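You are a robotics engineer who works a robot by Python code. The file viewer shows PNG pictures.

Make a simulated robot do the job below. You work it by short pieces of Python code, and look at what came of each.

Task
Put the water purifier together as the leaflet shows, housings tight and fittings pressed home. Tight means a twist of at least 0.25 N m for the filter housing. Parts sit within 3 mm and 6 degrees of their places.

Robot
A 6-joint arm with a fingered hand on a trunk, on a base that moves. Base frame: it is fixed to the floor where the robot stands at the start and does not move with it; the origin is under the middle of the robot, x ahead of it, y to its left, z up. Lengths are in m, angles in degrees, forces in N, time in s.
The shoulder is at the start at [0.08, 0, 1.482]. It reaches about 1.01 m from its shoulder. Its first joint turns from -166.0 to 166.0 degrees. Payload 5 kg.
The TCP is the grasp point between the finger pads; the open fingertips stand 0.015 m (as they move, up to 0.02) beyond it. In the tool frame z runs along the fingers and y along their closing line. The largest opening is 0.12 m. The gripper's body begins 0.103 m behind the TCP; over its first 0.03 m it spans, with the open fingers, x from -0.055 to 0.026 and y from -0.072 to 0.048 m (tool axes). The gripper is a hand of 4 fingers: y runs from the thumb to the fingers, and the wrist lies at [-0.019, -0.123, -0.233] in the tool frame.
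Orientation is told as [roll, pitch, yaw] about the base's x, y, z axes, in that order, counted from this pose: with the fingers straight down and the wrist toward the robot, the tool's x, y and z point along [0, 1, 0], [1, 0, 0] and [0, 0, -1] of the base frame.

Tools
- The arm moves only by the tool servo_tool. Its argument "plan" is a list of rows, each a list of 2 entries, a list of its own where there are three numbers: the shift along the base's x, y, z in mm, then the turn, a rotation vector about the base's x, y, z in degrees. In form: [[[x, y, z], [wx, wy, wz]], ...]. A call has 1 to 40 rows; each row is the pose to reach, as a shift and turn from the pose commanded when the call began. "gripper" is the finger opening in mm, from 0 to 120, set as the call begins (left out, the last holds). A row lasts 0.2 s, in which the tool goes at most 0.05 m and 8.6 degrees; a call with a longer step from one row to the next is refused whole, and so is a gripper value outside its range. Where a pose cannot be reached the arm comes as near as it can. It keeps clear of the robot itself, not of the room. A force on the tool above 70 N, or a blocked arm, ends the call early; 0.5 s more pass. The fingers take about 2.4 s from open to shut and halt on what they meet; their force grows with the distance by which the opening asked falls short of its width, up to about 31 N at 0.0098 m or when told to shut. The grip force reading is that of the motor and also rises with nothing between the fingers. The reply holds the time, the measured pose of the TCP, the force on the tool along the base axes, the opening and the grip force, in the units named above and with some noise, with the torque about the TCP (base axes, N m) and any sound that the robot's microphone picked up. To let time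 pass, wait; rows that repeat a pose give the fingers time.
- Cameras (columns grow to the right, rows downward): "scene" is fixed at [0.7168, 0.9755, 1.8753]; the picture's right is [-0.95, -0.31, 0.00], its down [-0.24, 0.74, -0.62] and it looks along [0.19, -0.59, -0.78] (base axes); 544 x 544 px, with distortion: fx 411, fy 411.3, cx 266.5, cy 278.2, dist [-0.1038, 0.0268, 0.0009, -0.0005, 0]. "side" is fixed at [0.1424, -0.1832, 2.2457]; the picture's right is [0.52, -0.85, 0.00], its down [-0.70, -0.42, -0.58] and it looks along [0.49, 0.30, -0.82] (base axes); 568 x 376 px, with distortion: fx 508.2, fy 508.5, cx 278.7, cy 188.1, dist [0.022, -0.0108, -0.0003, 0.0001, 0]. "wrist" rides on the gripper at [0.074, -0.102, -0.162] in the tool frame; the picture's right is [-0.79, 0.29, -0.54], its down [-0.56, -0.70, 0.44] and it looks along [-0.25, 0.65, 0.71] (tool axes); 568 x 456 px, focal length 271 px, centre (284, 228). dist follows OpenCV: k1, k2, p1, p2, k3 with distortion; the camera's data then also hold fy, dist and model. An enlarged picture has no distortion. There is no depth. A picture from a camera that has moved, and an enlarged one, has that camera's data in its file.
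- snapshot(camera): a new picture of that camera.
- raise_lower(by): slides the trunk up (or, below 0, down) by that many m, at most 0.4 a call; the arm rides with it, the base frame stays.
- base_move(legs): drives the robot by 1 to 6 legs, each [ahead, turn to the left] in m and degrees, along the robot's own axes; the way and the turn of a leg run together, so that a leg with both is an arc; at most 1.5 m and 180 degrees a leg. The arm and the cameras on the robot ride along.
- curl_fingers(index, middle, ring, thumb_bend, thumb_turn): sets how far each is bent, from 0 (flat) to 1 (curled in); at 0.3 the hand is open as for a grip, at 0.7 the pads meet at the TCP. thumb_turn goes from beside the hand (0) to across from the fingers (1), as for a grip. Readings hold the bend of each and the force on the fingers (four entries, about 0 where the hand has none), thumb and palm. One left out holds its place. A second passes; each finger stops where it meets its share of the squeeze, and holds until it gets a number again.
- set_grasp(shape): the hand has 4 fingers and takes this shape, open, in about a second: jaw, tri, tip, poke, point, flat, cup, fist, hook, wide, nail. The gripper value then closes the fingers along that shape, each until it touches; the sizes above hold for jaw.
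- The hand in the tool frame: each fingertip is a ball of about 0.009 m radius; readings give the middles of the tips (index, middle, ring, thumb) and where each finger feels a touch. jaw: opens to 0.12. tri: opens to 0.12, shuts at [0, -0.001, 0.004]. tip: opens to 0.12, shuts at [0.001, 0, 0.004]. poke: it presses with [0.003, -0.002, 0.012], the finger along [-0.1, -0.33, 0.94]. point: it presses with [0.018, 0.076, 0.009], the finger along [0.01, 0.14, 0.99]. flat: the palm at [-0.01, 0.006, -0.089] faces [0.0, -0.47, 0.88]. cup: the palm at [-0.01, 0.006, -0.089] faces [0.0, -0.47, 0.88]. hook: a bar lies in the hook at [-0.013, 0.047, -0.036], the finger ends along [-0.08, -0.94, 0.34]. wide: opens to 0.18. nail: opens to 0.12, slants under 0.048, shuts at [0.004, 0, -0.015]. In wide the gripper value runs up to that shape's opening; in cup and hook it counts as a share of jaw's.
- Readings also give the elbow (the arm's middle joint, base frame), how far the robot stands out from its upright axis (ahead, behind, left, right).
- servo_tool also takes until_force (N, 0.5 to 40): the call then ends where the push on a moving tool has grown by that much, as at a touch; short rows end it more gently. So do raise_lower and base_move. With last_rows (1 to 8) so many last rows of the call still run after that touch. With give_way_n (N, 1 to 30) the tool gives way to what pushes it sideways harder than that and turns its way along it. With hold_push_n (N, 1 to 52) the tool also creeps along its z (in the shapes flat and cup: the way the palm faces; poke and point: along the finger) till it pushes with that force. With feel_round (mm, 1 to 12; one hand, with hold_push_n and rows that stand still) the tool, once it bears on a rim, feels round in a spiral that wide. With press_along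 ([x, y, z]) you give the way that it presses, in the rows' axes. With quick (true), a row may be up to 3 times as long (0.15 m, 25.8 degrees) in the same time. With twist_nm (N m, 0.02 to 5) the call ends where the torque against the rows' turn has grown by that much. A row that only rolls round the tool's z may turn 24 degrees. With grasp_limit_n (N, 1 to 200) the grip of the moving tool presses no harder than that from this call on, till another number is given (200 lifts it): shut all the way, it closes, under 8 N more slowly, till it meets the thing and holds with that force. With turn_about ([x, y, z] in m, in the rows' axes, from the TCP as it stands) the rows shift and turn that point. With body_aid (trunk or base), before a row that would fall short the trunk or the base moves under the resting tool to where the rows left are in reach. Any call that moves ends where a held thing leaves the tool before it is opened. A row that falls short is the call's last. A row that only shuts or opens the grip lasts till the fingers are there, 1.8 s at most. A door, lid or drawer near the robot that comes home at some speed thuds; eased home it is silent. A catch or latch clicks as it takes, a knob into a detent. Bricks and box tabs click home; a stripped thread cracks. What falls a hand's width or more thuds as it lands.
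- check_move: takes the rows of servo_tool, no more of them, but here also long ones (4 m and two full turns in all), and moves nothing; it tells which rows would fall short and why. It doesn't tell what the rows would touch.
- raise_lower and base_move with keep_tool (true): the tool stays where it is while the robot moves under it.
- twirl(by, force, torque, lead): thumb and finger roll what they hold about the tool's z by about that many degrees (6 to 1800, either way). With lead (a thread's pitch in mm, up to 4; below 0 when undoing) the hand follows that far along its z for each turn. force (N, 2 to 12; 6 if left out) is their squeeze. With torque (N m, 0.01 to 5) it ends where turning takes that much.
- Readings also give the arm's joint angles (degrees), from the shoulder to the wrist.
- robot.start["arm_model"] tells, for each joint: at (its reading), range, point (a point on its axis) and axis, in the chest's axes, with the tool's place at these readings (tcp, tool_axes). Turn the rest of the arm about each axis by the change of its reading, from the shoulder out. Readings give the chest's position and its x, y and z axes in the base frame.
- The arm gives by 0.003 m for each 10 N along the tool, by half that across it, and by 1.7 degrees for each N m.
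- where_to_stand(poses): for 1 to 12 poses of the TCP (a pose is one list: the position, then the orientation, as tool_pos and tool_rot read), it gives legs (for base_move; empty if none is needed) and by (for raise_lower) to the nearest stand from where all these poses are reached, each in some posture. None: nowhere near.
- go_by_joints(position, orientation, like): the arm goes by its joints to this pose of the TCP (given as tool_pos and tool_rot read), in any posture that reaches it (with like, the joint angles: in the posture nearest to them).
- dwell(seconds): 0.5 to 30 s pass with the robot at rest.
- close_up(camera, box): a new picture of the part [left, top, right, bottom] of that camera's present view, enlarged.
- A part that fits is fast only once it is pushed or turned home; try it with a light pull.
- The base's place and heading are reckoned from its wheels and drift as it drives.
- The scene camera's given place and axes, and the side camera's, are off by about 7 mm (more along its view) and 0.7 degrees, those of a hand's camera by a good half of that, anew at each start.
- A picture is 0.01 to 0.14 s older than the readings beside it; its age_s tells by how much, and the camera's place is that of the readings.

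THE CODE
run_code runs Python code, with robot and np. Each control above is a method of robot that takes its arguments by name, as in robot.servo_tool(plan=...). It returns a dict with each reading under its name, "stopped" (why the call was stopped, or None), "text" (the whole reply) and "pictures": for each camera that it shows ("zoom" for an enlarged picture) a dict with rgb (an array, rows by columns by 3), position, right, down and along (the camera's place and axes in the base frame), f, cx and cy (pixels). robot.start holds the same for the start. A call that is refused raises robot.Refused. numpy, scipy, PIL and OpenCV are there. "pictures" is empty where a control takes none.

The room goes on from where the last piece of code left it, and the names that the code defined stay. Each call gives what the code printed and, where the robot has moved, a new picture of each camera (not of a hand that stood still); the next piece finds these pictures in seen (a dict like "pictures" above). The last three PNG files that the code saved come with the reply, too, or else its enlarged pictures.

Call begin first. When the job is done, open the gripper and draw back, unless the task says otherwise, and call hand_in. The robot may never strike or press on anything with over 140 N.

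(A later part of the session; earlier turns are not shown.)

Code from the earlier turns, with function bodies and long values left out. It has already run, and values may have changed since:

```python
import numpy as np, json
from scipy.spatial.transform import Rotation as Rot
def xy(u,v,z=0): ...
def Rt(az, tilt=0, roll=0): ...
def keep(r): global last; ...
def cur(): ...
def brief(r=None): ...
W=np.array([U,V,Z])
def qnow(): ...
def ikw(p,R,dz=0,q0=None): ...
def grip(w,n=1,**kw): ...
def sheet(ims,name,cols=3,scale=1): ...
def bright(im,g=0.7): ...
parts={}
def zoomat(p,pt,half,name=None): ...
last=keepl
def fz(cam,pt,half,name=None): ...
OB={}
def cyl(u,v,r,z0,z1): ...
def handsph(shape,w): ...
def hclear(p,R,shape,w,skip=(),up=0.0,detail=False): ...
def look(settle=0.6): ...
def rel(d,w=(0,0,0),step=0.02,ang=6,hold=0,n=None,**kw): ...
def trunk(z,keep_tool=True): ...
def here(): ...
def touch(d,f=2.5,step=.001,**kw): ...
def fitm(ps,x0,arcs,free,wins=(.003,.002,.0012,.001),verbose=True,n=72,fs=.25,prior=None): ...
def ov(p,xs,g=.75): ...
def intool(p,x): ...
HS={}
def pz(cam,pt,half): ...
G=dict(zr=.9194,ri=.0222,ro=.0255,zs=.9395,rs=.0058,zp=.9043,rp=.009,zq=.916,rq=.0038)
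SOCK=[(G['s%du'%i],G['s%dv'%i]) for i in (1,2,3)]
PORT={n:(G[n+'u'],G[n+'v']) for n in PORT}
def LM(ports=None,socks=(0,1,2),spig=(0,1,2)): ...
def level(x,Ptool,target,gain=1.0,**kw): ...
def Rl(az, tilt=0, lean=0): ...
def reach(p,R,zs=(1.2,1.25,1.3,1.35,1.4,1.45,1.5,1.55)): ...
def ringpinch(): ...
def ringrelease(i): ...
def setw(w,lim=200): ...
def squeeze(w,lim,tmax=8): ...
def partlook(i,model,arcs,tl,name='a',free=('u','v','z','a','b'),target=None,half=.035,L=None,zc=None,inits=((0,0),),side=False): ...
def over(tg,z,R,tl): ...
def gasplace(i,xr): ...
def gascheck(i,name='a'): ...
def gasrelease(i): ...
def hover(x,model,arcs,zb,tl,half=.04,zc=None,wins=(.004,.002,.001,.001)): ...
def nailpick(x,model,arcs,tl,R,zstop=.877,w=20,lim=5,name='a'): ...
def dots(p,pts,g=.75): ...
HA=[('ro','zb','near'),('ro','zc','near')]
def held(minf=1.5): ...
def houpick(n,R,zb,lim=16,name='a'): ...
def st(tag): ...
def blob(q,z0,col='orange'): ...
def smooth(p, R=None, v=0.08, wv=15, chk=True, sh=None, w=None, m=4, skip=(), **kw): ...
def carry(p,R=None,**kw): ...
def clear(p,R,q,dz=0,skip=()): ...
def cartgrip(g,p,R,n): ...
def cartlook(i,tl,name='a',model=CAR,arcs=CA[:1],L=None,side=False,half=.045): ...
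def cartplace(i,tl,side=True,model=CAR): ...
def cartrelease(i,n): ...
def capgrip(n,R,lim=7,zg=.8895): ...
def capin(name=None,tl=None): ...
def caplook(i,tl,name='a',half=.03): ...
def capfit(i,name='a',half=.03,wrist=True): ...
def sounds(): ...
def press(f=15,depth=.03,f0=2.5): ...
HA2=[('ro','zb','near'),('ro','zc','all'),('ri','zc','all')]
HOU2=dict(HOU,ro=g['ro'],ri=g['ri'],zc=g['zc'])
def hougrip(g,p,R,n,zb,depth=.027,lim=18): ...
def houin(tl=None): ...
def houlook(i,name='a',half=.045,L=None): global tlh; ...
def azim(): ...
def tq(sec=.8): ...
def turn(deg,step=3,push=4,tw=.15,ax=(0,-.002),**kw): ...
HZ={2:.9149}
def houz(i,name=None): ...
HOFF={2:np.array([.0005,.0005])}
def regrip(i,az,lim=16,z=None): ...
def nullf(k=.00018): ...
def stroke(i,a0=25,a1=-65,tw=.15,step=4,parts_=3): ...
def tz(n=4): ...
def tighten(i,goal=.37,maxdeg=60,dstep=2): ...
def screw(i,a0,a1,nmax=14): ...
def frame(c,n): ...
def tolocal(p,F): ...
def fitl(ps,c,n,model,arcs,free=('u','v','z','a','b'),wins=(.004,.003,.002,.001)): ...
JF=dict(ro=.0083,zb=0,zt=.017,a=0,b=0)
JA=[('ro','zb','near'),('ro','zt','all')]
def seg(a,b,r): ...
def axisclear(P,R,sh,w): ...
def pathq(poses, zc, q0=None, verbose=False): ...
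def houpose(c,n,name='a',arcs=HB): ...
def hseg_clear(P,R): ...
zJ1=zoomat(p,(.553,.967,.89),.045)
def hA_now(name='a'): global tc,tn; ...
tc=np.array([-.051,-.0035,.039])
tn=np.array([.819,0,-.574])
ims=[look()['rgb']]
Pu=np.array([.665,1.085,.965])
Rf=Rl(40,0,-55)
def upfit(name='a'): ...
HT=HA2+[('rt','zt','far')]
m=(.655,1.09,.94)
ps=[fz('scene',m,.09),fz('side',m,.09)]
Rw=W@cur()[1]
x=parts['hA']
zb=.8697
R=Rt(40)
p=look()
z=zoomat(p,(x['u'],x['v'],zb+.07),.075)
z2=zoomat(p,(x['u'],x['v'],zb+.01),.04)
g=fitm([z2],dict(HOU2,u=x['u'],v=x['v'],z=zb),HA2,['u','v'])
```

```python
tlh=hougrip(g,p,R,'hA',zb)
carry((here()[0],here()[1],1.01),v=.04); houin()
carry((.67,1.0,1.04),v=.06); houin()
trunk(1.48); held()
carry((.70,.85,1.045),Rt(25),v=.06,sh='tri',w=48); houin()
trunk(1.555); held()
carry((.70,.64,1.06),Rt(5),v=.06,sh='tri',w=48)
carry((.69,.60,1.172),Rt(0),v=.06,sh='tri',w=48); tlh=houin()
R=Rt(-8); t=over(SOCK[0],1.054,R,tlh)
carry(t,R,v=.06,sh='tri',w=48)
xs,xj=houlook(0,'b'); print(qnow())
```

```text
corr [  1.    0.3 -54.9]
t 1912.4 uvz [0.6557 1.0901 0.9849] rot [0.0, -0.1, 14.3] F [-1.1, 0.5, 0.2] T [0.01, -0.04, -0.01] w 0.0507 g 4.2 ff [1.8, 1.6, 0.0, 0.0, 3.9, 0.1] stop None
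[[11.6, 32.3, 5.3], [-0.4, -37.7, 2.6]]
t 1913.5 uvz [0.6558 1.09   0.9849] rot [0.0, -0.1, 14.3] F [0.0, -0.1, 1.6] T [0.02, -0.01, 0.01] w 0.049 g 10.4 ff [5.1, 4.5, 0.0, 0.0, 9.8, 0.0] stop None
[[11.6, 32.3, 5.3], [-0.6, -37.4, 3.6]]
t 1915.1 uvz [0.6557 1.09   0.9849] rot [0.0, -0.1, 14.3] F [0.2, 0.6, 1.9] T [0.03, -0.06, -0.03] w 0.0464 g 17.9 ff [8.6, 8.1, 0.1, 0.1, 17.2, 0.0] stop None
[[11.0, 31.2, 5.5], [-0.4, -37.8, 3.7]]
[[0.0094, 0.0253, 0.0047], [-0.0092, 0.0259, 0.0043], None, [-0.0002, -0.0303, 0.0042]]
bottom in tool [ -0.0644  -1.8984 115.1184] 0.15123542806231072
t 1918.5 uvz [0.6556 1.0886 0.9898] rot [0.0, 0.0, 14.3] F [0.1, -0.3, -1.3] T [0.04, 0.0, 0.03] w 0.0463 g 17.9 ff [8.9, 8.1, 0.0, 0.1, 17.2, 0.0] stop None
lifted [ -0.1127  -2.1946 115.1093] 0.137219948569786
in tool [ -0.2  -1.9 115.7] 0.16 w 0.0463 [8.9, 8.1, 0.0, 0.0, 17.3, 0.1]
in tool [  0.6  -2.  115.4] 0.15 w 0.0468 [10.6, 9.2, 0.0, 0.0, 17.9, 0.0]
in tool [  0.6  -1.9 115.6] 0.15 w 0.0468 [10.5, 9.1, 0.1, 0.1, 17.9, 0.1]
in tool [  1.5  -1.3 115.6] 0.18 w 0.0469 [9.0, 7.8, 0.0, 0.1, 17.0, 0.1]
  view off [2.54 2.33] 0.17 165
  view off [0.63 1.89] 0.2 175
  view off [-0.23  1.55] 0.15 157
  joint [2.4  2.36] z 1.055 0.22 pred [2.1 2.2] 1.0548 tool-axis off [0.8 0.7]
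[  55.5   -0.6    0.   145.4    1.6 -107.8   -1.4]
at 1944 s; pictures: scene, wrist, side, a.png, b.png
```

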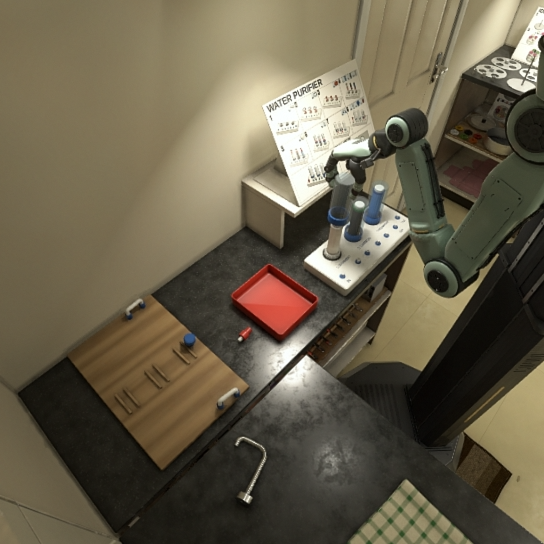

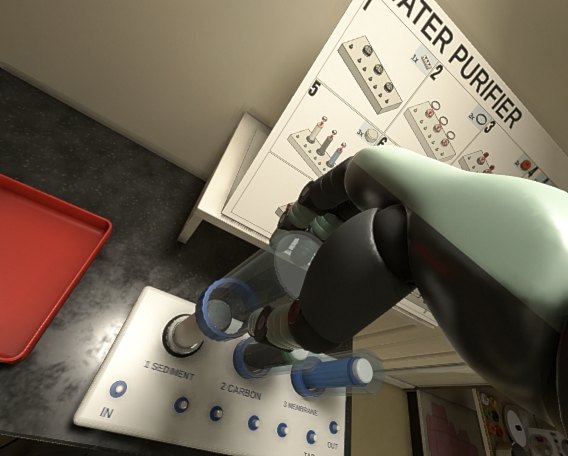

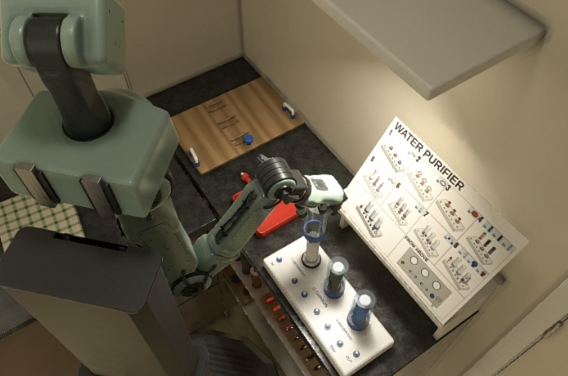

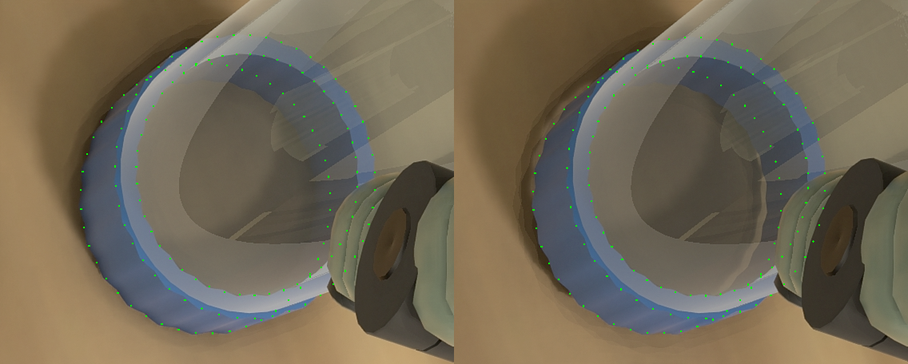

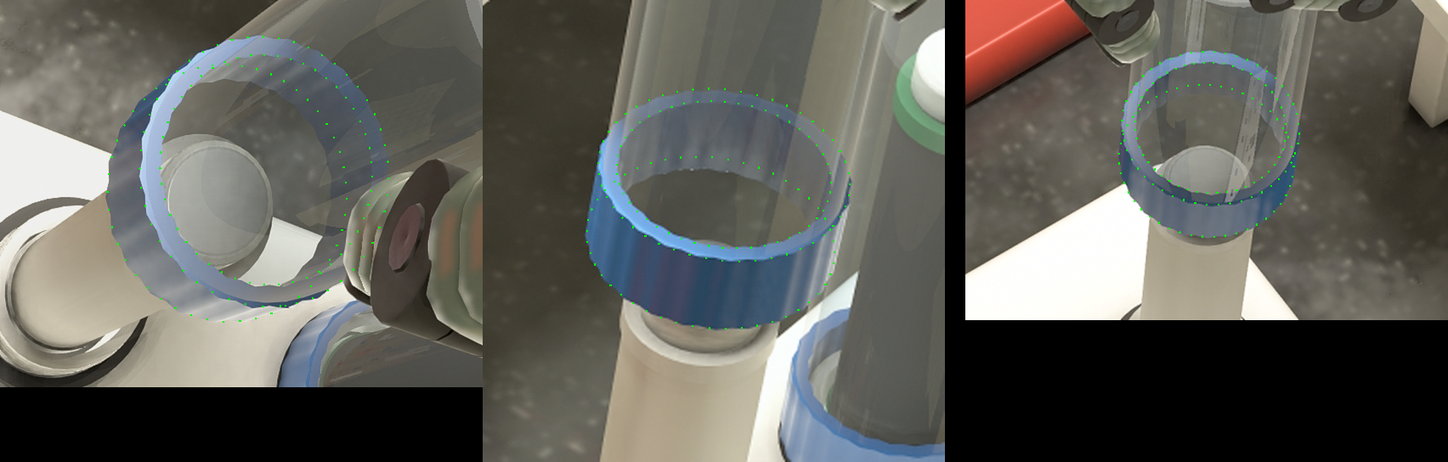

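```python
rel([-.0008,-.0018,-.002],n=1)
r=rel([0,0,-.10],step=.005,until_force=3); brief(); assert not r['stopped']
tlh=houin()
R=Rt(40); carry(over(SOCK[0],.95,R,tlh),R,wv=15,sh='tri',w=48,skip=('white',))
r=rel([0,0,-.025],step=.004,until_force=3); brief(); assert not r['stopped']
tlh=houin()
xs,xj=houlook(0,L=LM(socks=[],spig=[])); print(qnow())
```

```text
t 1949.4 uvz [0.6611 0.4198 1.0665] rot [0.0, -0.1, -33.6] F [0.2, 0.6, -0.7] T [-0.01, 0.01, 0.02] w 0.0458 g 17.8 ff [10.0, 9.9, 0.0, 0.0, 17.8, 0.1] stop None
in tool [ -1.1  -1.8 115. ] 0.21 w 0.0458 [10.0, 9.9, 0.1, 0.0, 17.8, 0.0]
t 1955.6 uvz [0.6616 0.4239 1.0416] rot [0.0, -0.3, 14.0] F [-0.1, -0.4, -2.0] T [0.04, 0.01, -0.03] w 0.0461 g 18.1 ff [10.4, 8.5, 0.1, 0.0, 17.9, 0.0] stop None
in tool [  0.2  -2.  114.6] 0.16 w 0.0461 [10.3, 8.6, 0.0, 0.0, 17.9, 0.1]
align mm [-0.08  1.14  0.05] deg [ 0.02 -0.04  0.1 ] err 0.11 108
  view off [-0.49  0.02] 0.17 142
  view off [-0.66  1.18] 0.19 135
  view off [-0.44 -0.22] 0.17 114
  joint [-0.05  0.17] z 0.9252 0.18 pred [-0.6 -0. ] 0.9263 tool-axis off [-0.9 -0.4]
[ 69.6  -3.8   0.  122.3  33.4 -98.4 -53.2]
at 1957 s; pictures: scene, wrist, side, a.png
```

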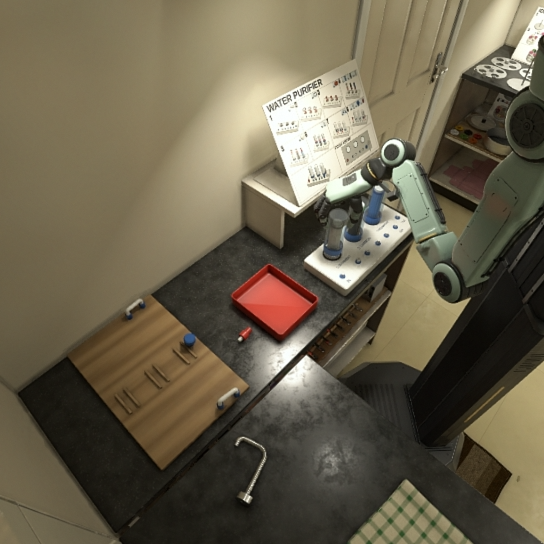

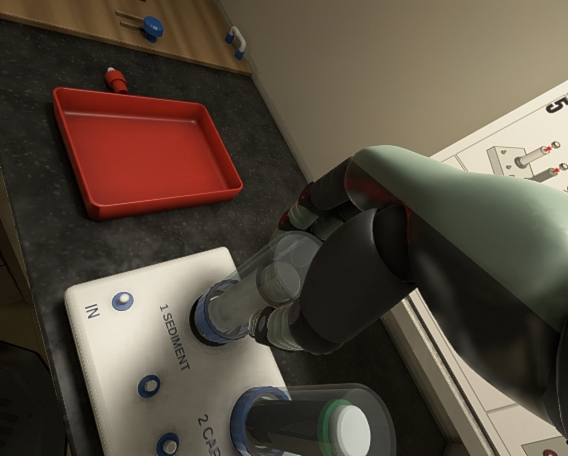

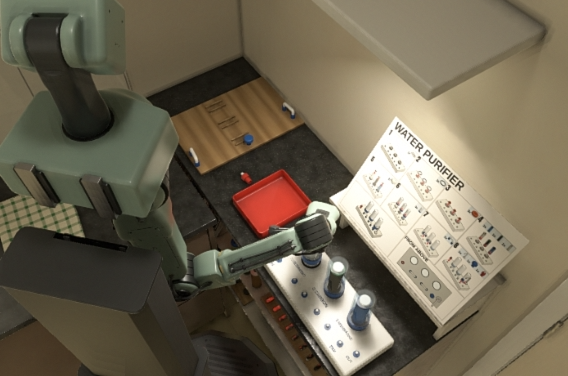

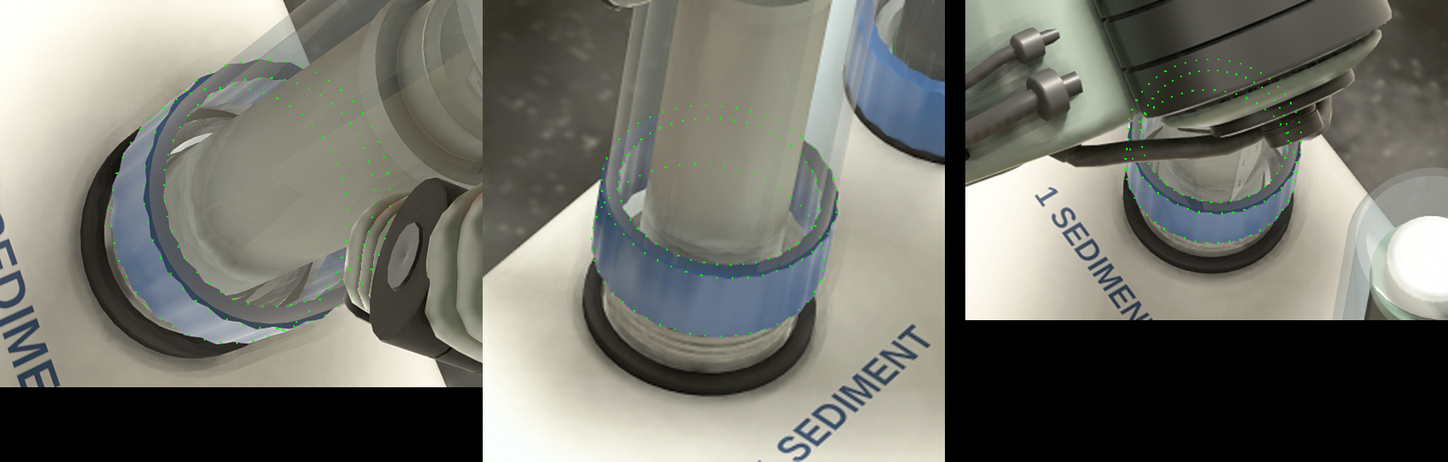

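```python
rel([.0002,0,-.002],n=1)
touch([0,0,-.02],f=3,step=.0007); keep(robot.dwell(seconds=.5)); brief(); print(last['mean force'],sounds(),'bottom z',here()[2]-tlh[2])
touch([0,0,-.006],f=5,step=.0005); brief()
HZ[0]=.9157; HOFF[0]=np.array([.0005,.0008]); print(houz(0,'a')); assert HZ[0]<.9172
for k in range(3):
    r=turn(-20,push=3); assert not r['stopped']; nullf()
z0=here()[2]; touch([0,0,.004],f=5,step=.0005); print(last['stopped'],tq(),here()[2]-z0,houz(0,'a'))
for zc in (1.555,1.52,1.49):
    print(zc,*pathq([(np.array([*SOCK[0],1.03]),Rt(50)),(np.array([*SOCK[0],1.03]),Rt(-35))],zc,qnow()))
print(robot.check_move(plan=[[[0,0,0],[0,0,-k*5]] for k in range(1,5)])['text'])
```

```text
t 1960.8 uvz [0.6623 0.4237 1.0316] rot [-0.1, -0.3, 14.0] F [-0.8, -0.5, -2.5] T [-0.01, 0.02, 0.01] w 0.0461 g 18.0 ff [9.8, 8.5, 0.0, 0.0, 18.8, 0.0] stop None
[-1.24, -0.17, -1.88] [] bottom z 0.9169832298876568
t 1962.6 uvz [0.6621 0.4235 1.0313] rot [-0.1, -0.3, 14.0] F [0.5, -0.7, 0.8] T [0.01, 0.03, 0.03] w 0.0463 g 17.7 ff [10.4, 9.3, 0.0, 0.1, 18.4, 0.0] stop stopped in row 6: the force on the tool changed by as much as was asked; the commanded pose now lies on the row's line, as far along as the tool got
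(np.float64(0.916), 0.16)
az 39.7 -> 19.8  z 1.0313 -> 1.0313 F [0.811  0.3903 3.3   ] Tz 0.03 w 0.0464 [] None []
az 19.8 -> -0.1  z 1.0313 -> 1.0312 F [-0.1368 -0.1768  2.2   ] Tz 0.03 w 0.0464 [] None []
az 0.0 -> -20.0  z 1.0311 -> 1.0305 F [-0.544  -0.4838  0.9   ] Tz 0.05 w 0.0463 [] None []
stopped in row 8: the force on the tool changed by as much as was asked; the commanded pose now lies on the row's line, as far along as the tool got (array([-0.5416, -0.0276, -3.23  ]), array([-0.009 , -0.0043,  0.05  ])) 0.00029999999999996696 (np.float64(0.9154), 0.15)
1.555 0.0 [ 43. -14.   0. 120. -21. -98. -56.] [ 70.  -4.   0. 130.  34. -79.  33.] 11.0 (0.033, 'lshelf')
1.52 0.0 [  43.  -12.    0.  124.  -21. -103.  -52.] [ 70.  -2.   0. 134.  34. -85.  31.] 11.0 (0.033, 'lshelf')
1.49 0.0 [  43.  -10.    0.  128.  -22. -108.  -49.] [ 70.   1.   0. 138.  35. -91.  28.] 10.0 (0.033, 'lshelf')
every row is in reach
fingertips at the last pose, as now bent (base frame): [[0.803, 0.069, 1.027], [0.783, 0.059, 1.027], [0.748, 0.084, 1.11], [0.765, 0.127, 1.028]]
at 1972 s; pictures: scene, wrist, side, a.png
```

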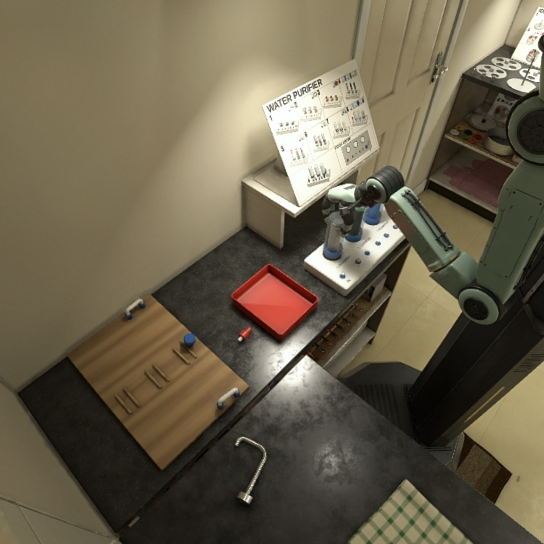

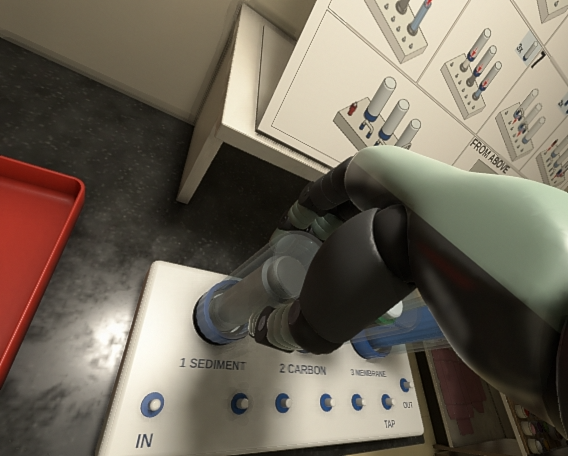

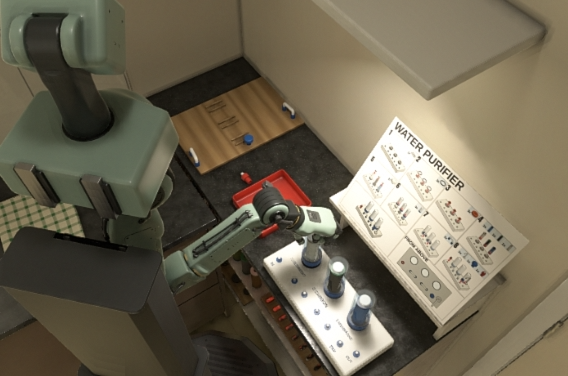

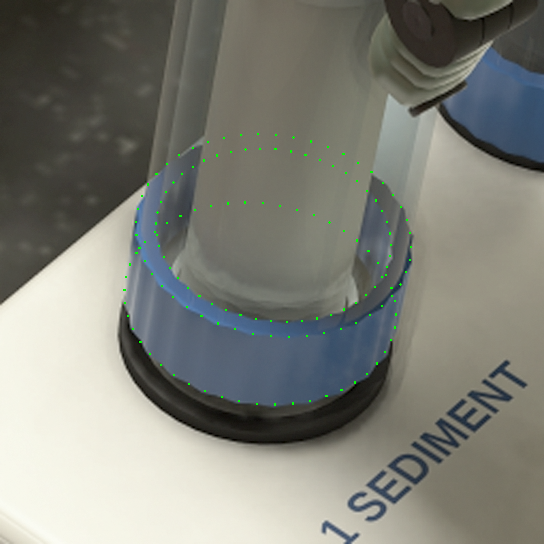

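```python
rel([0,0,-.0006],n=1)
screw(0,50,-25,nmax=16); print(tq())
```

```text
0 az 0.0 -> -25.1  z 1.0330 -> 1.0326 F [ 1.8185 -1.0114  3.1   ] Tz 0.02 w 0.0452 [] None [] | z 0.9149
1 az 0.2 -> -25.1  z 1.0322 -> 1.0310 F [ 1.9852 -1.819   3.4   ] Tz 0.05 w 0.0462 [] None [] | z 0.9142
2 az 0.2 -> -25.0  z 1.0293 -> 1.0287 F [3.9845 0.2529 2.8   ] Tz 0.06 w 0.0466 [] None [] | z 0.9136
3 az -0.2 -> -24.8  z 1.0292 -> 1.0290 F [4.6293 4.4475 1.    ] Tz 0.05 w 0.0469 [] None [] | z 0.913
4 az 0.0 -> -25.0  z 1.0282 -> 1.0300 F [2.6266 2.1519 2.7   ] Tz 0.0 w 0.0485 [] None [] | z 0.9124
5 az -0.1 -> -25.2  z 1.0281 -> 1.0267 F [-0.3137 -0.04    2.3   ] Tz -0.03 w 0.0454 [] None [] | z 0.9118
6 az -0.1 -> -24.8  z 1.0296 -> 1.0289 F [ 3.1899 -2.0161  3.7   ] Tz 0.03 w 0.0453 [] None [] | z 0.9111
7 az 0.0 -> -24.8  z 1.0267 -> 1.0257 F [ 5.0349 -4.2356  4.1   ] Tz 0.05 w 0.045 [] None [] | z 0.9105
8 az -0.3 -> -25.2  z 1.0263 -> 1.0265 F [4.2081 0.2495 2.4   ] Tz 0.09 w 0.0457 [] None [] | z 0.9099
9 az 0.1 -> -25.0  z 1.0251 -> 1.0252 F [ 0.1735 -0.3604  2.9   ] Tz 0.09 w 0.0465 [] None [] | z 0.9092
10 az 0.2 -> -24.6  z 1.0276 -> 1.0269 F [ 1.3911 -2.6599  2.9   ] Tz 0.06 w 0.0458 [] None [] | z 0.9087
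11 az -0.1 -> -25.1  z 1.0238 -> 1.0243 F [ 2.0218 -2.3563  3.8   ] Tz 0.07 w 0.0456 [] None [] | z 0.908
12 az -0.1 -> -25.3  z 1.0216 -> 1.0208 F [ 1.7515 -2.4864  5.3   ] Tz 0.05 w 0.0462 [] None [] | z 0.9074
13 az 25.1 -> 9.6  z 1.0205 -> 1.0213 F [ 0.9811 -0.1937  0.9   ] Tz 0.14 w 0.0446 [] stopped in row 7: the torque grew by the amount asked; the commanded pose is now the measured one [] | z 0.9071
(array([ 0.9521, -1.8169,  0.17  ]), array([-0.0364, -0.0397,  0.13  ]))
at 2193 s; pictures: scene, wrist, side, a.png
```

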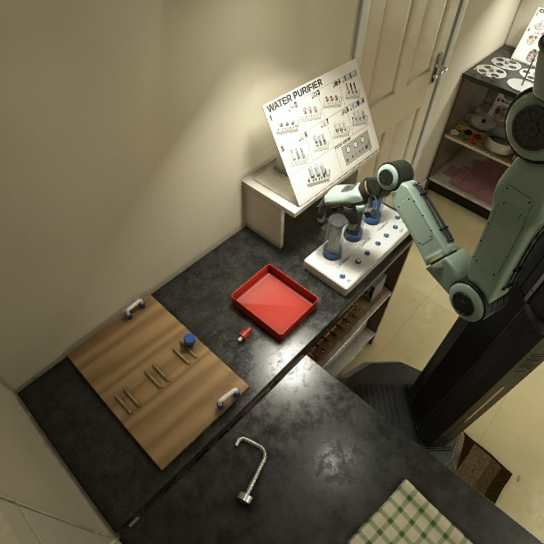

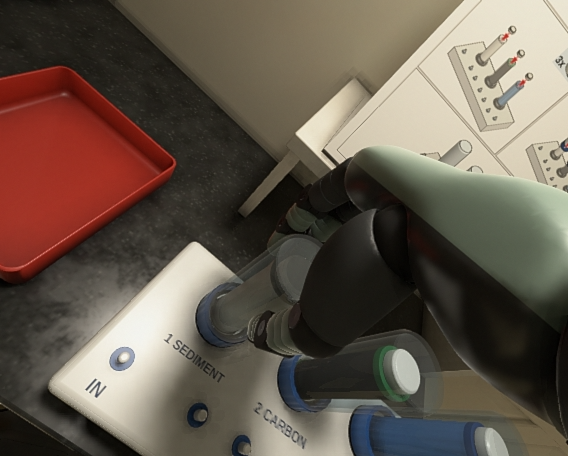

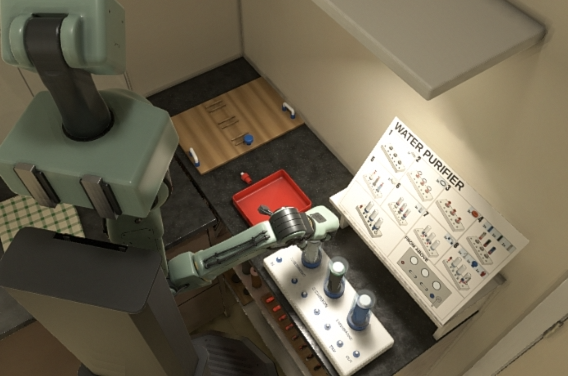

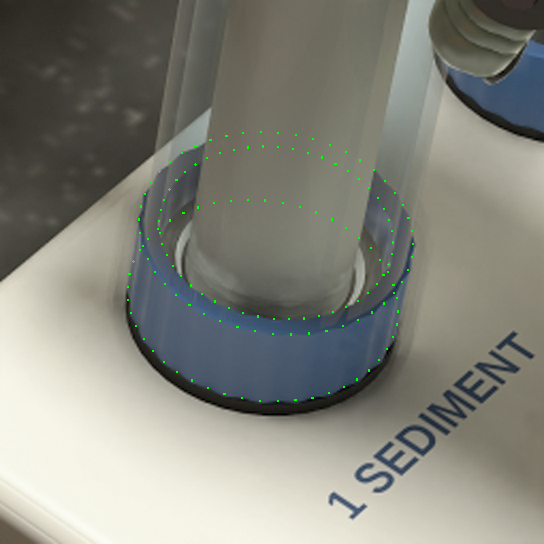

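```python
grip(0,2,grasp_limit_n=20)
tighten(0,maxdeg=30)
```

```text
[(np.float64(-1.9), 0.24, 0.235), (np.float64(-3.9), 0.27, 0.27), (np.float64(-5.7), 0.33, 0.3), (np.float64(-7.8), 0.32, 0.385)]
twist held 0.384 F [ 2.5 -2.6 -0. ] (np.float64(0.907), 0.14)
at 2204 s; pictures: scene, wrist, side, a.png
```

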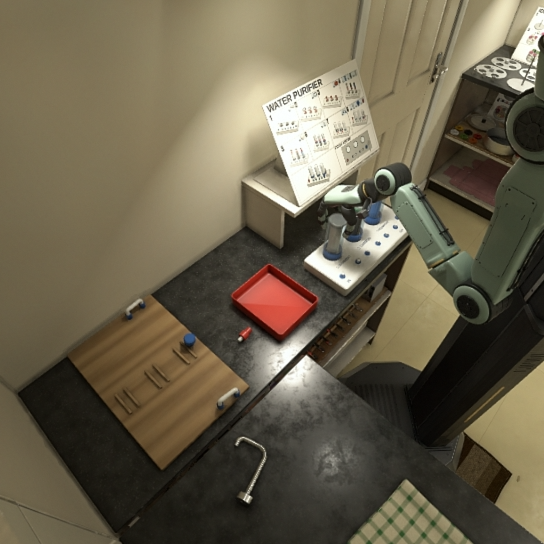

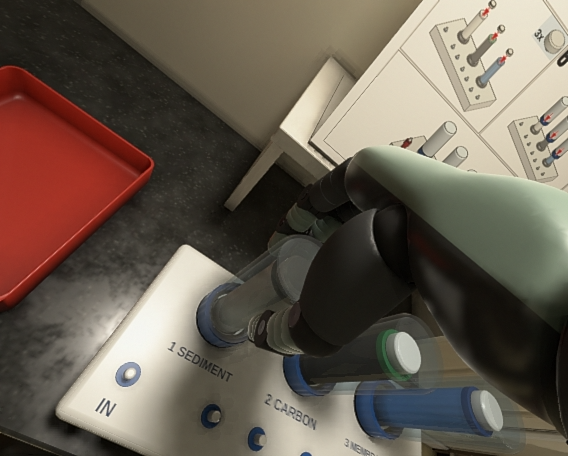

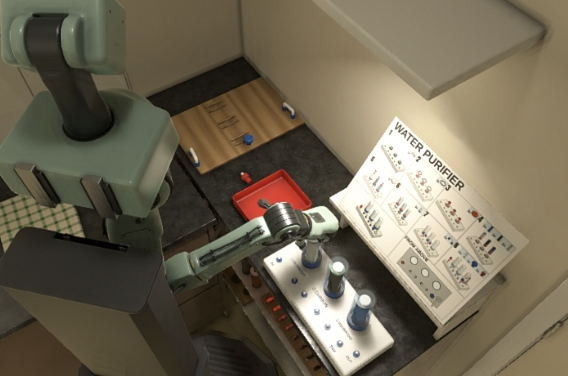

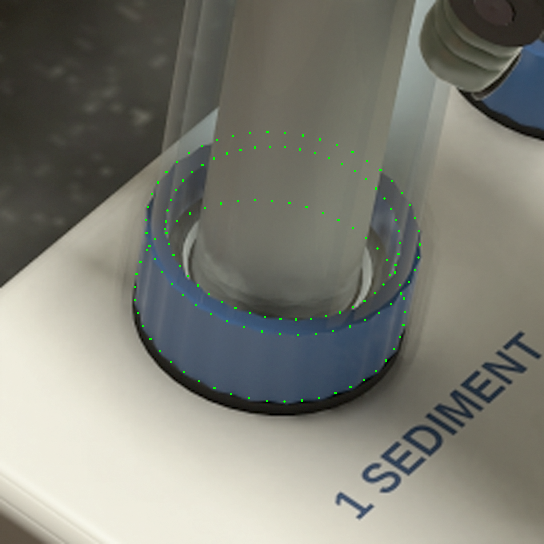

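```python
rel([0,0,0],w=(0,0,1.5),n=2)
grip(56,3,grasp_limit_n=200); setw(70); rel([0,0,.06],step=.012)
OB['white']=[cyl(*SOCK[0],.0295,.903,1.05)]
smooth((.68,.62,1.10),Rt(10),v=.15,sh='tri',w=70)
smooth((.70,.85,1.05),Rt(25),v=.15,sh='tri',w=70)
print(G, HS)
ims=[]; NEW={}
for n in PORT:
    c=(*PORT[n],.906); ps=[pz('scene',c,.02),pz('side',c,.02)]; o=[]
    for q in ps:
        g=fitm([q],dict(u=PORT[n][0],v=PORT[n][1],z=G['zp'],r=G['rp'],h=0,a=0,b=0),[('r','h','all',1)],['u','v'],wins=(.006,.004,.002,.001),verbose=False); o.append([g['u'],g['v']])
        ims.append(ov(q,[(g,[('r','h')]),(dict(g,u=PORT[n][0],v=PORT[n][1]),[('r','h')])]))
    NEW[n]=np.mean(o,0); print(n,((np.array(o)-PORT[n])*1000).round(1).tolist())
sheet(ims,'a',7,.38)
```

```text
{'zr': np.float64(0.9187628830364183), 'ri': np.float64(0.020391147079516916), 'ro': 0.0255, 'zs': np.float64(0.9375988956465898), 'rs': np.float64(0.00588265551942323), 'zp': np.float64(0.9038628129812526), 'rp': np.float64(0.009189129734426708), 'zq': np.float64(0.9161129868017202), 'rq': np.float64(0.003909757500483286), 's1u': np.float64(0.6611404318348401), 's1v': np.float64(0.4216825490925233), 's1x': np.float64(-2.6287139511505346e-05), 's1y': np.float64(0.0001197915742313824), 's2u': np.float64(0.6617134882418659), 's2v': np.float64(0.3117117224644186), 's2x': np.float64(1.2836332110706253e-05), 's2y': np.float64(0.00011607840227410363), 's3u': np.float64(0.6623045761944208), 's3v': np.float64(0.20186897330315073), 's3x': np.float64(2.203994147322827e-05), 's3y': np.float64(0.00014711345925916112), 'pinu': np.float64(0.5808208298546533), 'pinv': np.float64(0.4711235218463694), 'pinx': np.float64(5.9041300674194424e-05), 'piny': np.float64(-4.973997231964085e-05), 'j1u': np.float64(0.5812414614600121), 'j1v': np.float64(0.39113921093937853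), 'j1x': np.float64(7.670445164300158e-05), 'j1y': np.float64(3.773895006437259e-05), 'j2u': np.float64(0.581501786591227), 'j2v': np.float64(0.34124277154031174), 'j2x': np.float64(0.00010181523728743035), 'j2y': np.float64(6.33536287434902e-05), 'j3u': np.float64(0.5817935097696316), 'j3v': np.float64(0.2813249290377668), 'j3x': np.float64(7.954547763910688e-05), 'j3y': np.float64(5.283066815214788e-05), 'j4u': np.float64(0.5820467479665027), 'j4v': np.float64(0.23133581566017164), 'j4x': np.float64(7.373828546866717e-05), 'j4y': np.float64(0.00010541986143880473), 'ptapu': np.float64(0.5823134603612773), 'ptapv': np.float64(0.17635363572290166), 'ptapx': np.float64(3.795616113208796e-05), 'ptapy': np.float64(0.00016102221634749778), 'poutu': np.float64(0.6025916397275883), 'poutv': np.float64(0.13150502980647746), 'poutx': np.float64(-4.2396330838913684e-05), 'pouty': np.float64(0.00013112769193163325)} {'scene': array([-0.0001, -0.0012, -0.0015,  0.0005,  0.0086,  0.0015]), 'side': array([-0.0021, -0.0012,  0.0002, -0.0059,  0.0017, -0.0027])}
pin [[0.3, -7.7], [-0.1, -0.4]]
j1 [[-2.6, -1.6], [-0.1, -0.2]]
j2 [[-0.2, -0.7], [-0.0, -0.2]]
j3 [[-0.6, 0.1], [0.0, -0.2]]
j4 [[-0.6, 0.2], [0.0, -0.2]]
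ptap [[-0.5, 0.1], [0.0, -0.2]]
pout [[-0.6, 0.3], [-0.0, -0.3]]
at 2213 s; pictures: scene, wrist, side, a.png
```

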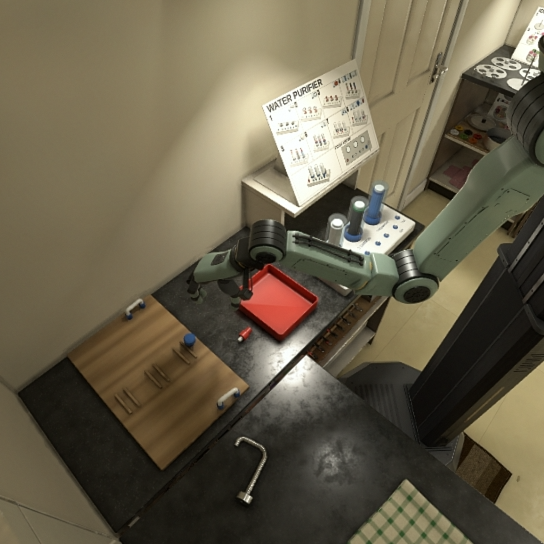

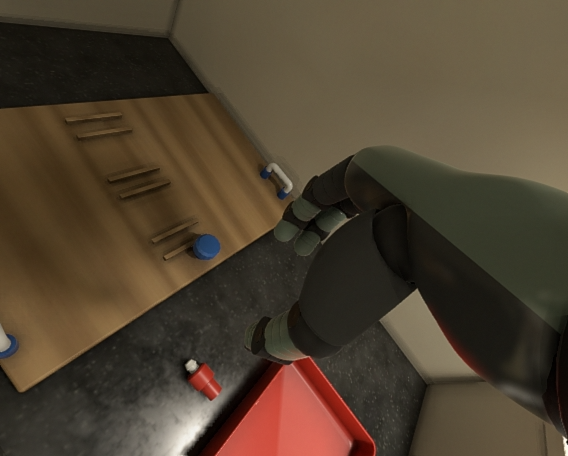

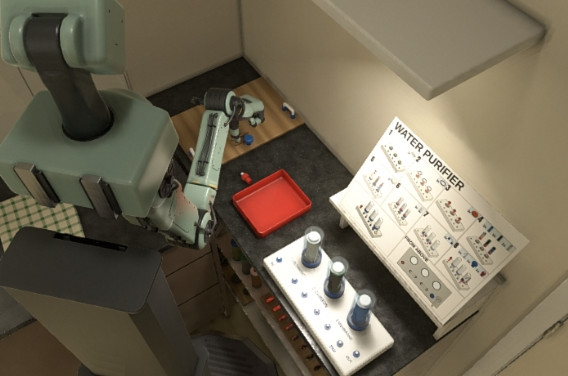

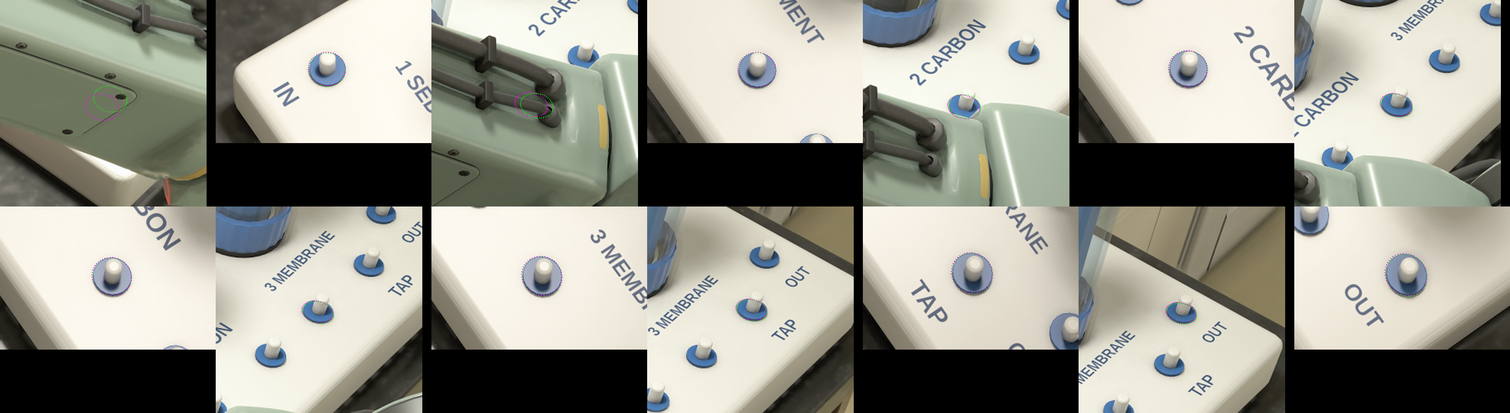

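```python
for nm,(a_,b_) in (('J12',('j1','j2')),('J34',('j3','j4'))):
    m=(np.array(PORT[a_])+PORT[b_])/2
    for sh in ('tri','tip'):
        for tilt in (0,10,20,30):
            R=Rt(0,tilt); P=np.array([*m,.940])-(W@R)@np.array([0,0,.003])
            print(nm,sh,tilt,reach(P,R,zs=(1.35,1.4,1.45,1.5,1.555)),reach(P+[0,0,.04],R,zs=(1.35,1.4,1.45,1.5,1.555)),hclear(P,R,sh,20,up=.04,detail=True))
print((handsph('tri',10)*1000).round(0).tolist()[:30])
```

```text
J12 tri 0 [1.4, 1.45, 1.5, 1.555] [1.45, 1.5, 1.555] [('green', 6.5), ('j2', 18.5), ('white', 19.4)]
J12 tri 10 [1.4, 1.45, 1.5, 1.555] [1.45, 1.5, 1.555] [('green', 16.8), ('j2', 21.1), ('pur', 21.8)]
J12 tri 20 [1.4, 1.45, 1.5, 1.555] [1.45, 1.5, 1.555] [('pur', 18.5), ('j2', 19.9), ('j1', 21.5)]
J12 tri 30 [1.35, 1.4, 1.45, 1.5, 1.555] [1.4, 1.45, 1.5, 1.555] [('pur', 15.5), ('j2', 17.7), ('j1', 19.3)]
J12 tip 0 [1.4, 1.45, 1.5, 1.555] [1.45, 1.5, 1.555] [('green', 6.5), ('white', 19.4), ('j2', 24.5)]
J12 tip 10 [1.4, 1.45, 1.5, 1.555] [1.45, 1.5, 1.555] [('green', 21.8), ('pur', 21.8), ('j2', 22.3)]
J12 tip 20 [1.4, 1.45, 1.5, 1.555] [1.45, 1.5, 1.555] [('pur', 18.5), ('j2', 19.9), ('j1', 21.5)]
J12 tip 30 [1.35, 1.4, 1.45, 1.5, 1.555] [1.4, 1.45, 1.5, 1.555] [('pur', 15.5), ('j2', 17.7), ('j1', 19.3)]
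J34 tri 0 [1.35, 1.4, 1.45, 1.5, 1.555] [1.4, 1.45, 1.5, 1.555] [('blue', 6.6), ('j4', 18.6), ('green', 19.4)]
J34 tri 10 [1.35, 1.4, 1.45, 1.5, 1.555] [1.35, 1.4, 1.45, 1.5, 1.555] [('blue', 16.8), ('j4', 21.2), ('pur', 21.8)]
J34 tri 20 [1.35, 1.4, 1.45, 1.5, 1.555] [1.35, 1.4, 1.45, 1.5, 1.555] [('pur', 18.5), ('j4', 19.9), ('j3', 21.4)]
J34 tri 30 [1.35, 1.4, 1.45, 1.5, 1.555] [1.35, 1.4, 1.45, 1.5, 1.555] [('pur', 15.5), ('j4', 17.6), ('j3', 19.2)]
J34 tip 0 [1.35, 1.4, 1.45, 1.5, 1.555] [1.4, 1.45, 1.5, 1.555] [('blue', 6.6), ('green', 19.4), ('j4', 24.5)]
J34 tip 10 [1.35, 1.4, 1.45, 1.5, 1.555] [1.35, 1.4, 1.45, 1.5, 1.555] [('blue', 21.8), ('pur', 21.8), ('j4', 22.2)]
J34 tip 20 [1.35, 1.4, 1.45, 1.5, 1.555] [1.35, 1.4, 1.45, 1.5, 1.555] [('pur', 18.5), ('j4', 19.9), ('j3', 21.4)]
J34 tip 30 [1.35, 1.4, 1.45, 1.5, 1.555] [1.35, 1.4, 1.45, 1.5, 1.555] [('pur', 15.5), ('j4', 17.6), ('j3', 19.2)]
[[11.0, 16.0, 5.0, 9.0], [11.0, 20.0, -0.0, 9.0], [10.0, 23.0, -5.0, 9.0], [10.0, 26.0, -10.0, 10.0], [10.0, 30.0, -21.0, 10.0], [10.0, 33.0, -31.0, 10.0], [10.0, 36.0, -42.0, 10.0], [11.0, 37.0, -60.0, 11.0], [12.0, 37.0, -78.0, 11.0], [13.0, 38.0, -96.0, 11.0], [0.0, -17.0, 4.0, 10.0], [0.0, -21.0, -4.0, 11.0], [0.0, -25.0, -12.0, 11.0], [0.0, -30.0, -20.0, 12.0], [0.0, -34.0, -33.0, 12.0], [0.0, -38.0, -46.0, 13.0], [0.0, -42.0, -60.0, 14.0], [2.0, -40.0, -78.0, 16.0], [3.0, -38.0, -96.0, 18.0], [5.0, -36.0, -115.0, 20.0], [-12.0, 16.0, 5.0, 9.0], [-12.0, 22.0, 1.0, 9.0], [-12.0, 28.0, -2.0, 9.0], [-12.0, 34.0, -6.0, 10.0], [-12.0, 39.0, -17.0, 10.0], [-12.0, 44.0, -28.0, 10.0], [-12.0, 48.0, -40.0, 10.0], [-12.0, 47.0, -58.0, 11.0], [-12.0, 45.0, -77.0, 11.0], [-12.0, 43.0, -96.0, 11.0]]
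at 2213 s; pictures: none, as the robot has not moved
```

```python
def cm(poses):
    P0,R0_=cur(); rows=[[((xy(*p)-P0)*1000).tolist(),np.degrees(Rot.from_matrix(R_@R0_.T).as_rotvec()).tolist()] for p,R_ in poses]
    return robot.check_move(plan=rows)['text'].split('\nfingertips')[0]
for tilt in (0,8,12,20):
    R=Rt(0,tilt); print(tilt,cm([((.58,.60,1.0),R),((.58,.366,.99),R),((.58,.366,.94),R),((.58,.256,.99),R),((.58,.256,.94),R)]))
print('ok')
def jpts(c1,c2,h=.036,rb=.010):
    c1=np.array(c1);c2=np.array(c2); d=(c2-c1)/np.linalg.norm(c2-c1); pts=[]
    for t in np.linspace(0,1,8): pts.append(c1+Z_*(.017+t*(h-rb-.017))); pts.append(c2+Z_*(.017+t*(h-rb-.017)))
    for a in np.linspace(0,np.pi/2,6): pts.append(c1+d*rb*(1-np.cos(a))+Z_*(h-rb+rb*np.sin(a))); pts.append(c2-d*rb*(1-np.cos(a))+Z_*(h-rb+rb*np.sin(a)))
    for t in np.linspace(0,1,10): pts.append(c1+d*(rb+t*(.05-2*rb))+Z_*h)
    return np.array(pts)
Z_=np.array([0,0,1.])
ga=fitm([zJ1],dict(JF,u=.551,v=.9415,z=.8697),JA,['u','v','ro','zt'],wins=(.003,.002,.001)); gb=fitm([zJ1],dict(JF,u=.5555,v=.9925,z=.8697),JA,['u','v','ro','zt'],wins=(.003,.002,.001))
q=dict(zJ1); q['rgb']=dots(zJ1,jpts((ga['u'],ga['v'],.8697),(gb['u'],gb['v'],.8697)),1)
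sJ=fz('scene',(.553,.967,.89),.04); q2=dict(sJ); q2['rgb']=dots(sJ,jpts((ga['u'],ga['v'],.8697),(gb['u'],gb['v'],.8697)),1)
sheet([ov(q,[(ga,JA),(gb,JA)]),ov(q2,[(ga,JA),(gb,JA)])],'a',2,1.2)
```

```text
0 would fall short: row 1, 2, 3, 4, 5 (row 1: the arm would meet the robot's body; short by 0.05 m and 4.0 degrees; another posture of the arm reaches the last pose; with body_aid the robot looks for a place from which the rows are in reach)
8 would fall short: row 1, 2, 3, 4, 5 (row 1: the arm would meet the robot's body; short by 0.074 m and 6.0 degrees; another posture of the arm reaches the last pose; with body_aid the robot looks for a place from which the rows are in reach)
12 would fall short: row 1, 2, 3, 4, 5 (row 1: the arm would meet the robot's body; short by 0.084 m and 8.0 degrees; another posture of the arm reaches the last pose; with body_aid the robot looks for a place from which the rows are in reach)
20 would fall short: row 1, 2, 3, 4, 5 (row 1: the arm would meet the robot's body; short by 0.099 m and 12.0 degrees; another posture of the arm reaches the last pose; with body_aid the robot looks for a place from which the rows are in reach)
ok
{'ro': 0.0086, 'zb': 0.0, 'zt': 0.0179, 'a': 0.0, 'b': 0.0, 'u': 0.5518, 'v': 0.9423, 'z': 0.8697, 'err': 0.028, 'n': 94.0}
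{'ro': 0.0056, 'zb': 0.0, 'zt': 0.022, 'a': 0.0, 'b': 0.0, 'u': 0.5593, 'v': 0.9899, 'z': 0.8697, 'err': 0.1325, 'n': 80.0}
at 2213 s; pictures: scene, wrist, side, a.png
```

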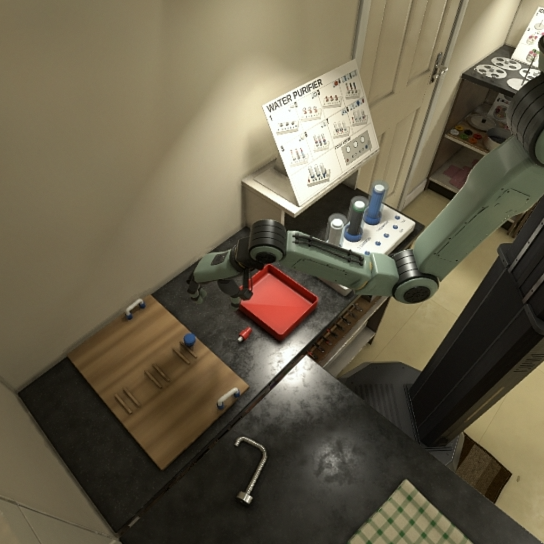

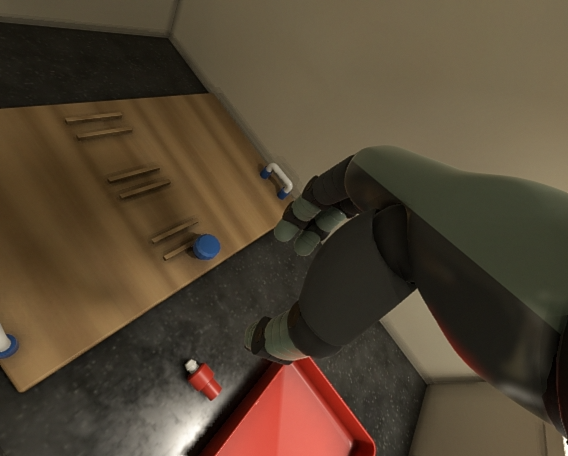

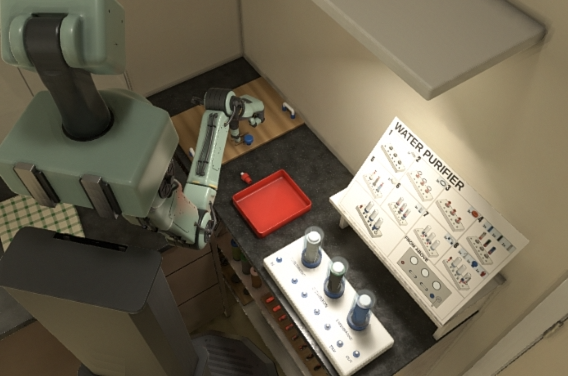

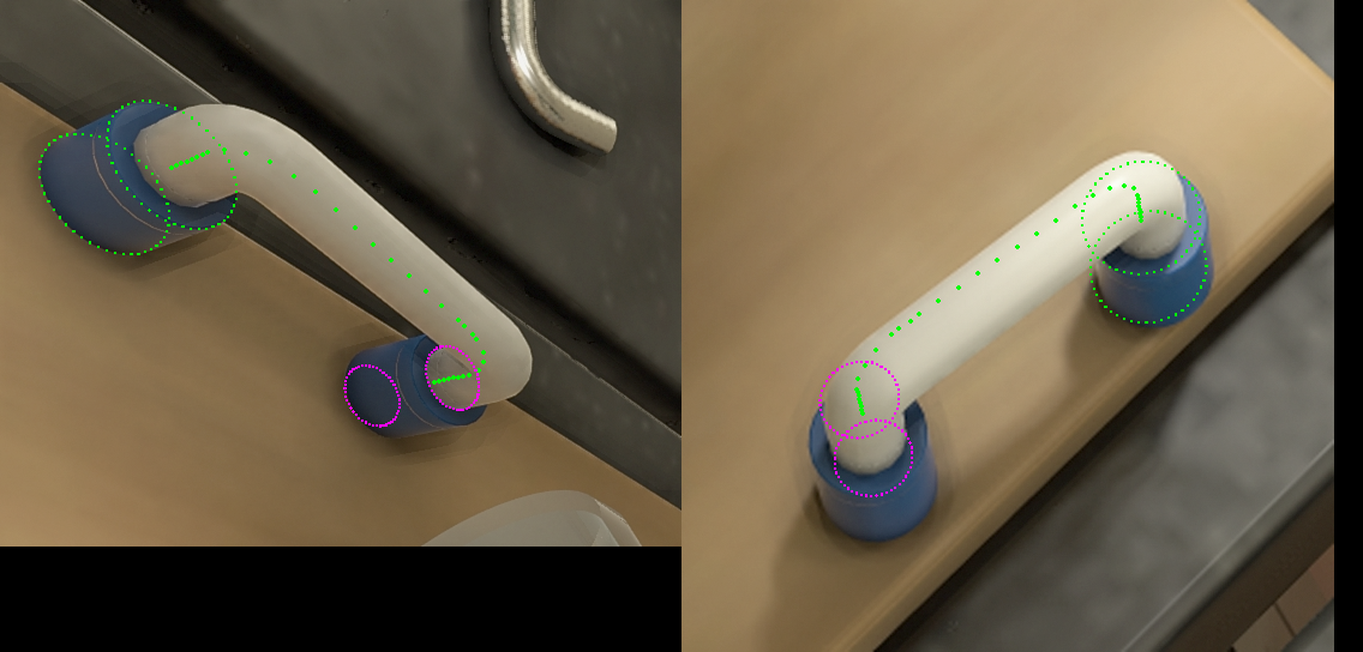

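```python
for tilt in (0,8,12,20):
    R=Rt(0,tilt)
    print(tilt,'J34',cm([((.68,.60,1.12),Rt(0)),((.66,.30,1.12),Rt(0)),((.59,.256,1.10),R),((.58,.256,.99),R),((.58,.256,.94),R)]))
    print(tilt,'J12',cm([((.68,.60,1.12),Rt(0)),((.66,.30,1.12),Rt(0)),((.59,.256,1.10),R),((.58,.256,.99),R),((.58,.366,.99),R),((.58,.366,.94),R)]))
    for P in ((.58,.256,.94),(.58,.366,.94)):
        for zc in (1.4,1.47,1.555): print('   ',P,zc,ikw(P,R,zc-1.555,np.array([70,0,0,120,10,-80,-10.]))[0].round(0))
```

```text
0 J34 every row is in reach
0 J12 every row is in reach
    (0.58, 0.256, 0.94) 1.4 [  97.   -5.    0.  134.   29. -102.  -39.]
    (0.58, 0.256, 0.94) 1.47 [ 97. -10.   0. 125.  28. -91. -46.]
    (0.58, 0.256, 0.94) 1.555 [ 97. -13.   0. 113.  29. -78. -53.]
    (0.58, 0.366, 0.94) 1.4 [ 79. -17.   0. 144.  20. -95. -27.]
    (0.58, 0.366, 0.94) 1.47 [ 79. -22.   0. 134.  20. -81. -32.]
    (0.58, 0.366, 0.94) 1.555 [ 79. -24.   0. 121.  21. -67. -37.]
8 J34 every row is in reach
8 J12 every row is in reach
    (0.58, 0.256, 0.94) 1.4 [103.  -9.   0. 134.  37. -95. -44.]
    (0.58, 0.256, 0.94) 1.47 [103. -14.   0. 125.  37. -85. -52.]
    (0.58, 0.256, 0.94) 1.555 [103. -15.   0. 112.  39. -73. -61.]
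    (0.58, 0.366, 0.94) 1.4 [ 84. -23.   0. 144.  27. -84. -33.]
    (0.58, 0.366, 0.94) 1.47 [ 84. -26.   0. 134.  28. -72. -39.]
    (0.58, 0.366, 0.94) 1.555 [ 84. -27.   0. 120.  31. -59. -47.]
12 J34 every row is in reach
12 J12 every row is in reach
    (0.58, 0.256, 0.94) 1.4 [105. -11.   0. 134.  41. -92. -47.]
    (0.58, 0.256, 0.94) 1.47 [105. -15.   0. 124.  41. -82. -56.]
    (0.58, 0.256, 0.94) 1.555 [105. -16.   0. 111.  44. -71. -66.]
    (0.58, 0.366, 0.94) 1.4 [ 87. -25.   0. 144.  31. -80. -37.]
    (0.58, 0.366, 0.94) 1.47 [ 87. -28.   0. 133.  33. -68. -45.]
    (0.58, 0.366, 0.94) 1.555 [ 87. -29.   0. 119.  38. -56. -54.]
20 J34 every row is in reach
20 J12 every row is in reach
    (0.58, 0.256, 0.94) 1.4 [111. -15.   0. 132.  50. -86. -54.]
    (0.58, 0.256, 0.94) 1.47 [111. -18.   0. 122.  51. -78. -64.]
    (0.58, 0.256, 0.94) 1.555 [111. -18.   0. 108.  54. -70. -76.]
    (0.58, 0.366, 0.94) 1.4 [ 94. -30.   0. 142.  42. -72. -47.]
    (0.58, 0.366, 0.94) 1.47 [ 94. -32.   0. 131.  45. -62. -57.]
    (0.58, 0.366, 0.94) 1.555 [ 94. -31.   0. 116.  52. -53. -69.]
at 2213 s; pictures: scene, wrist, side
```

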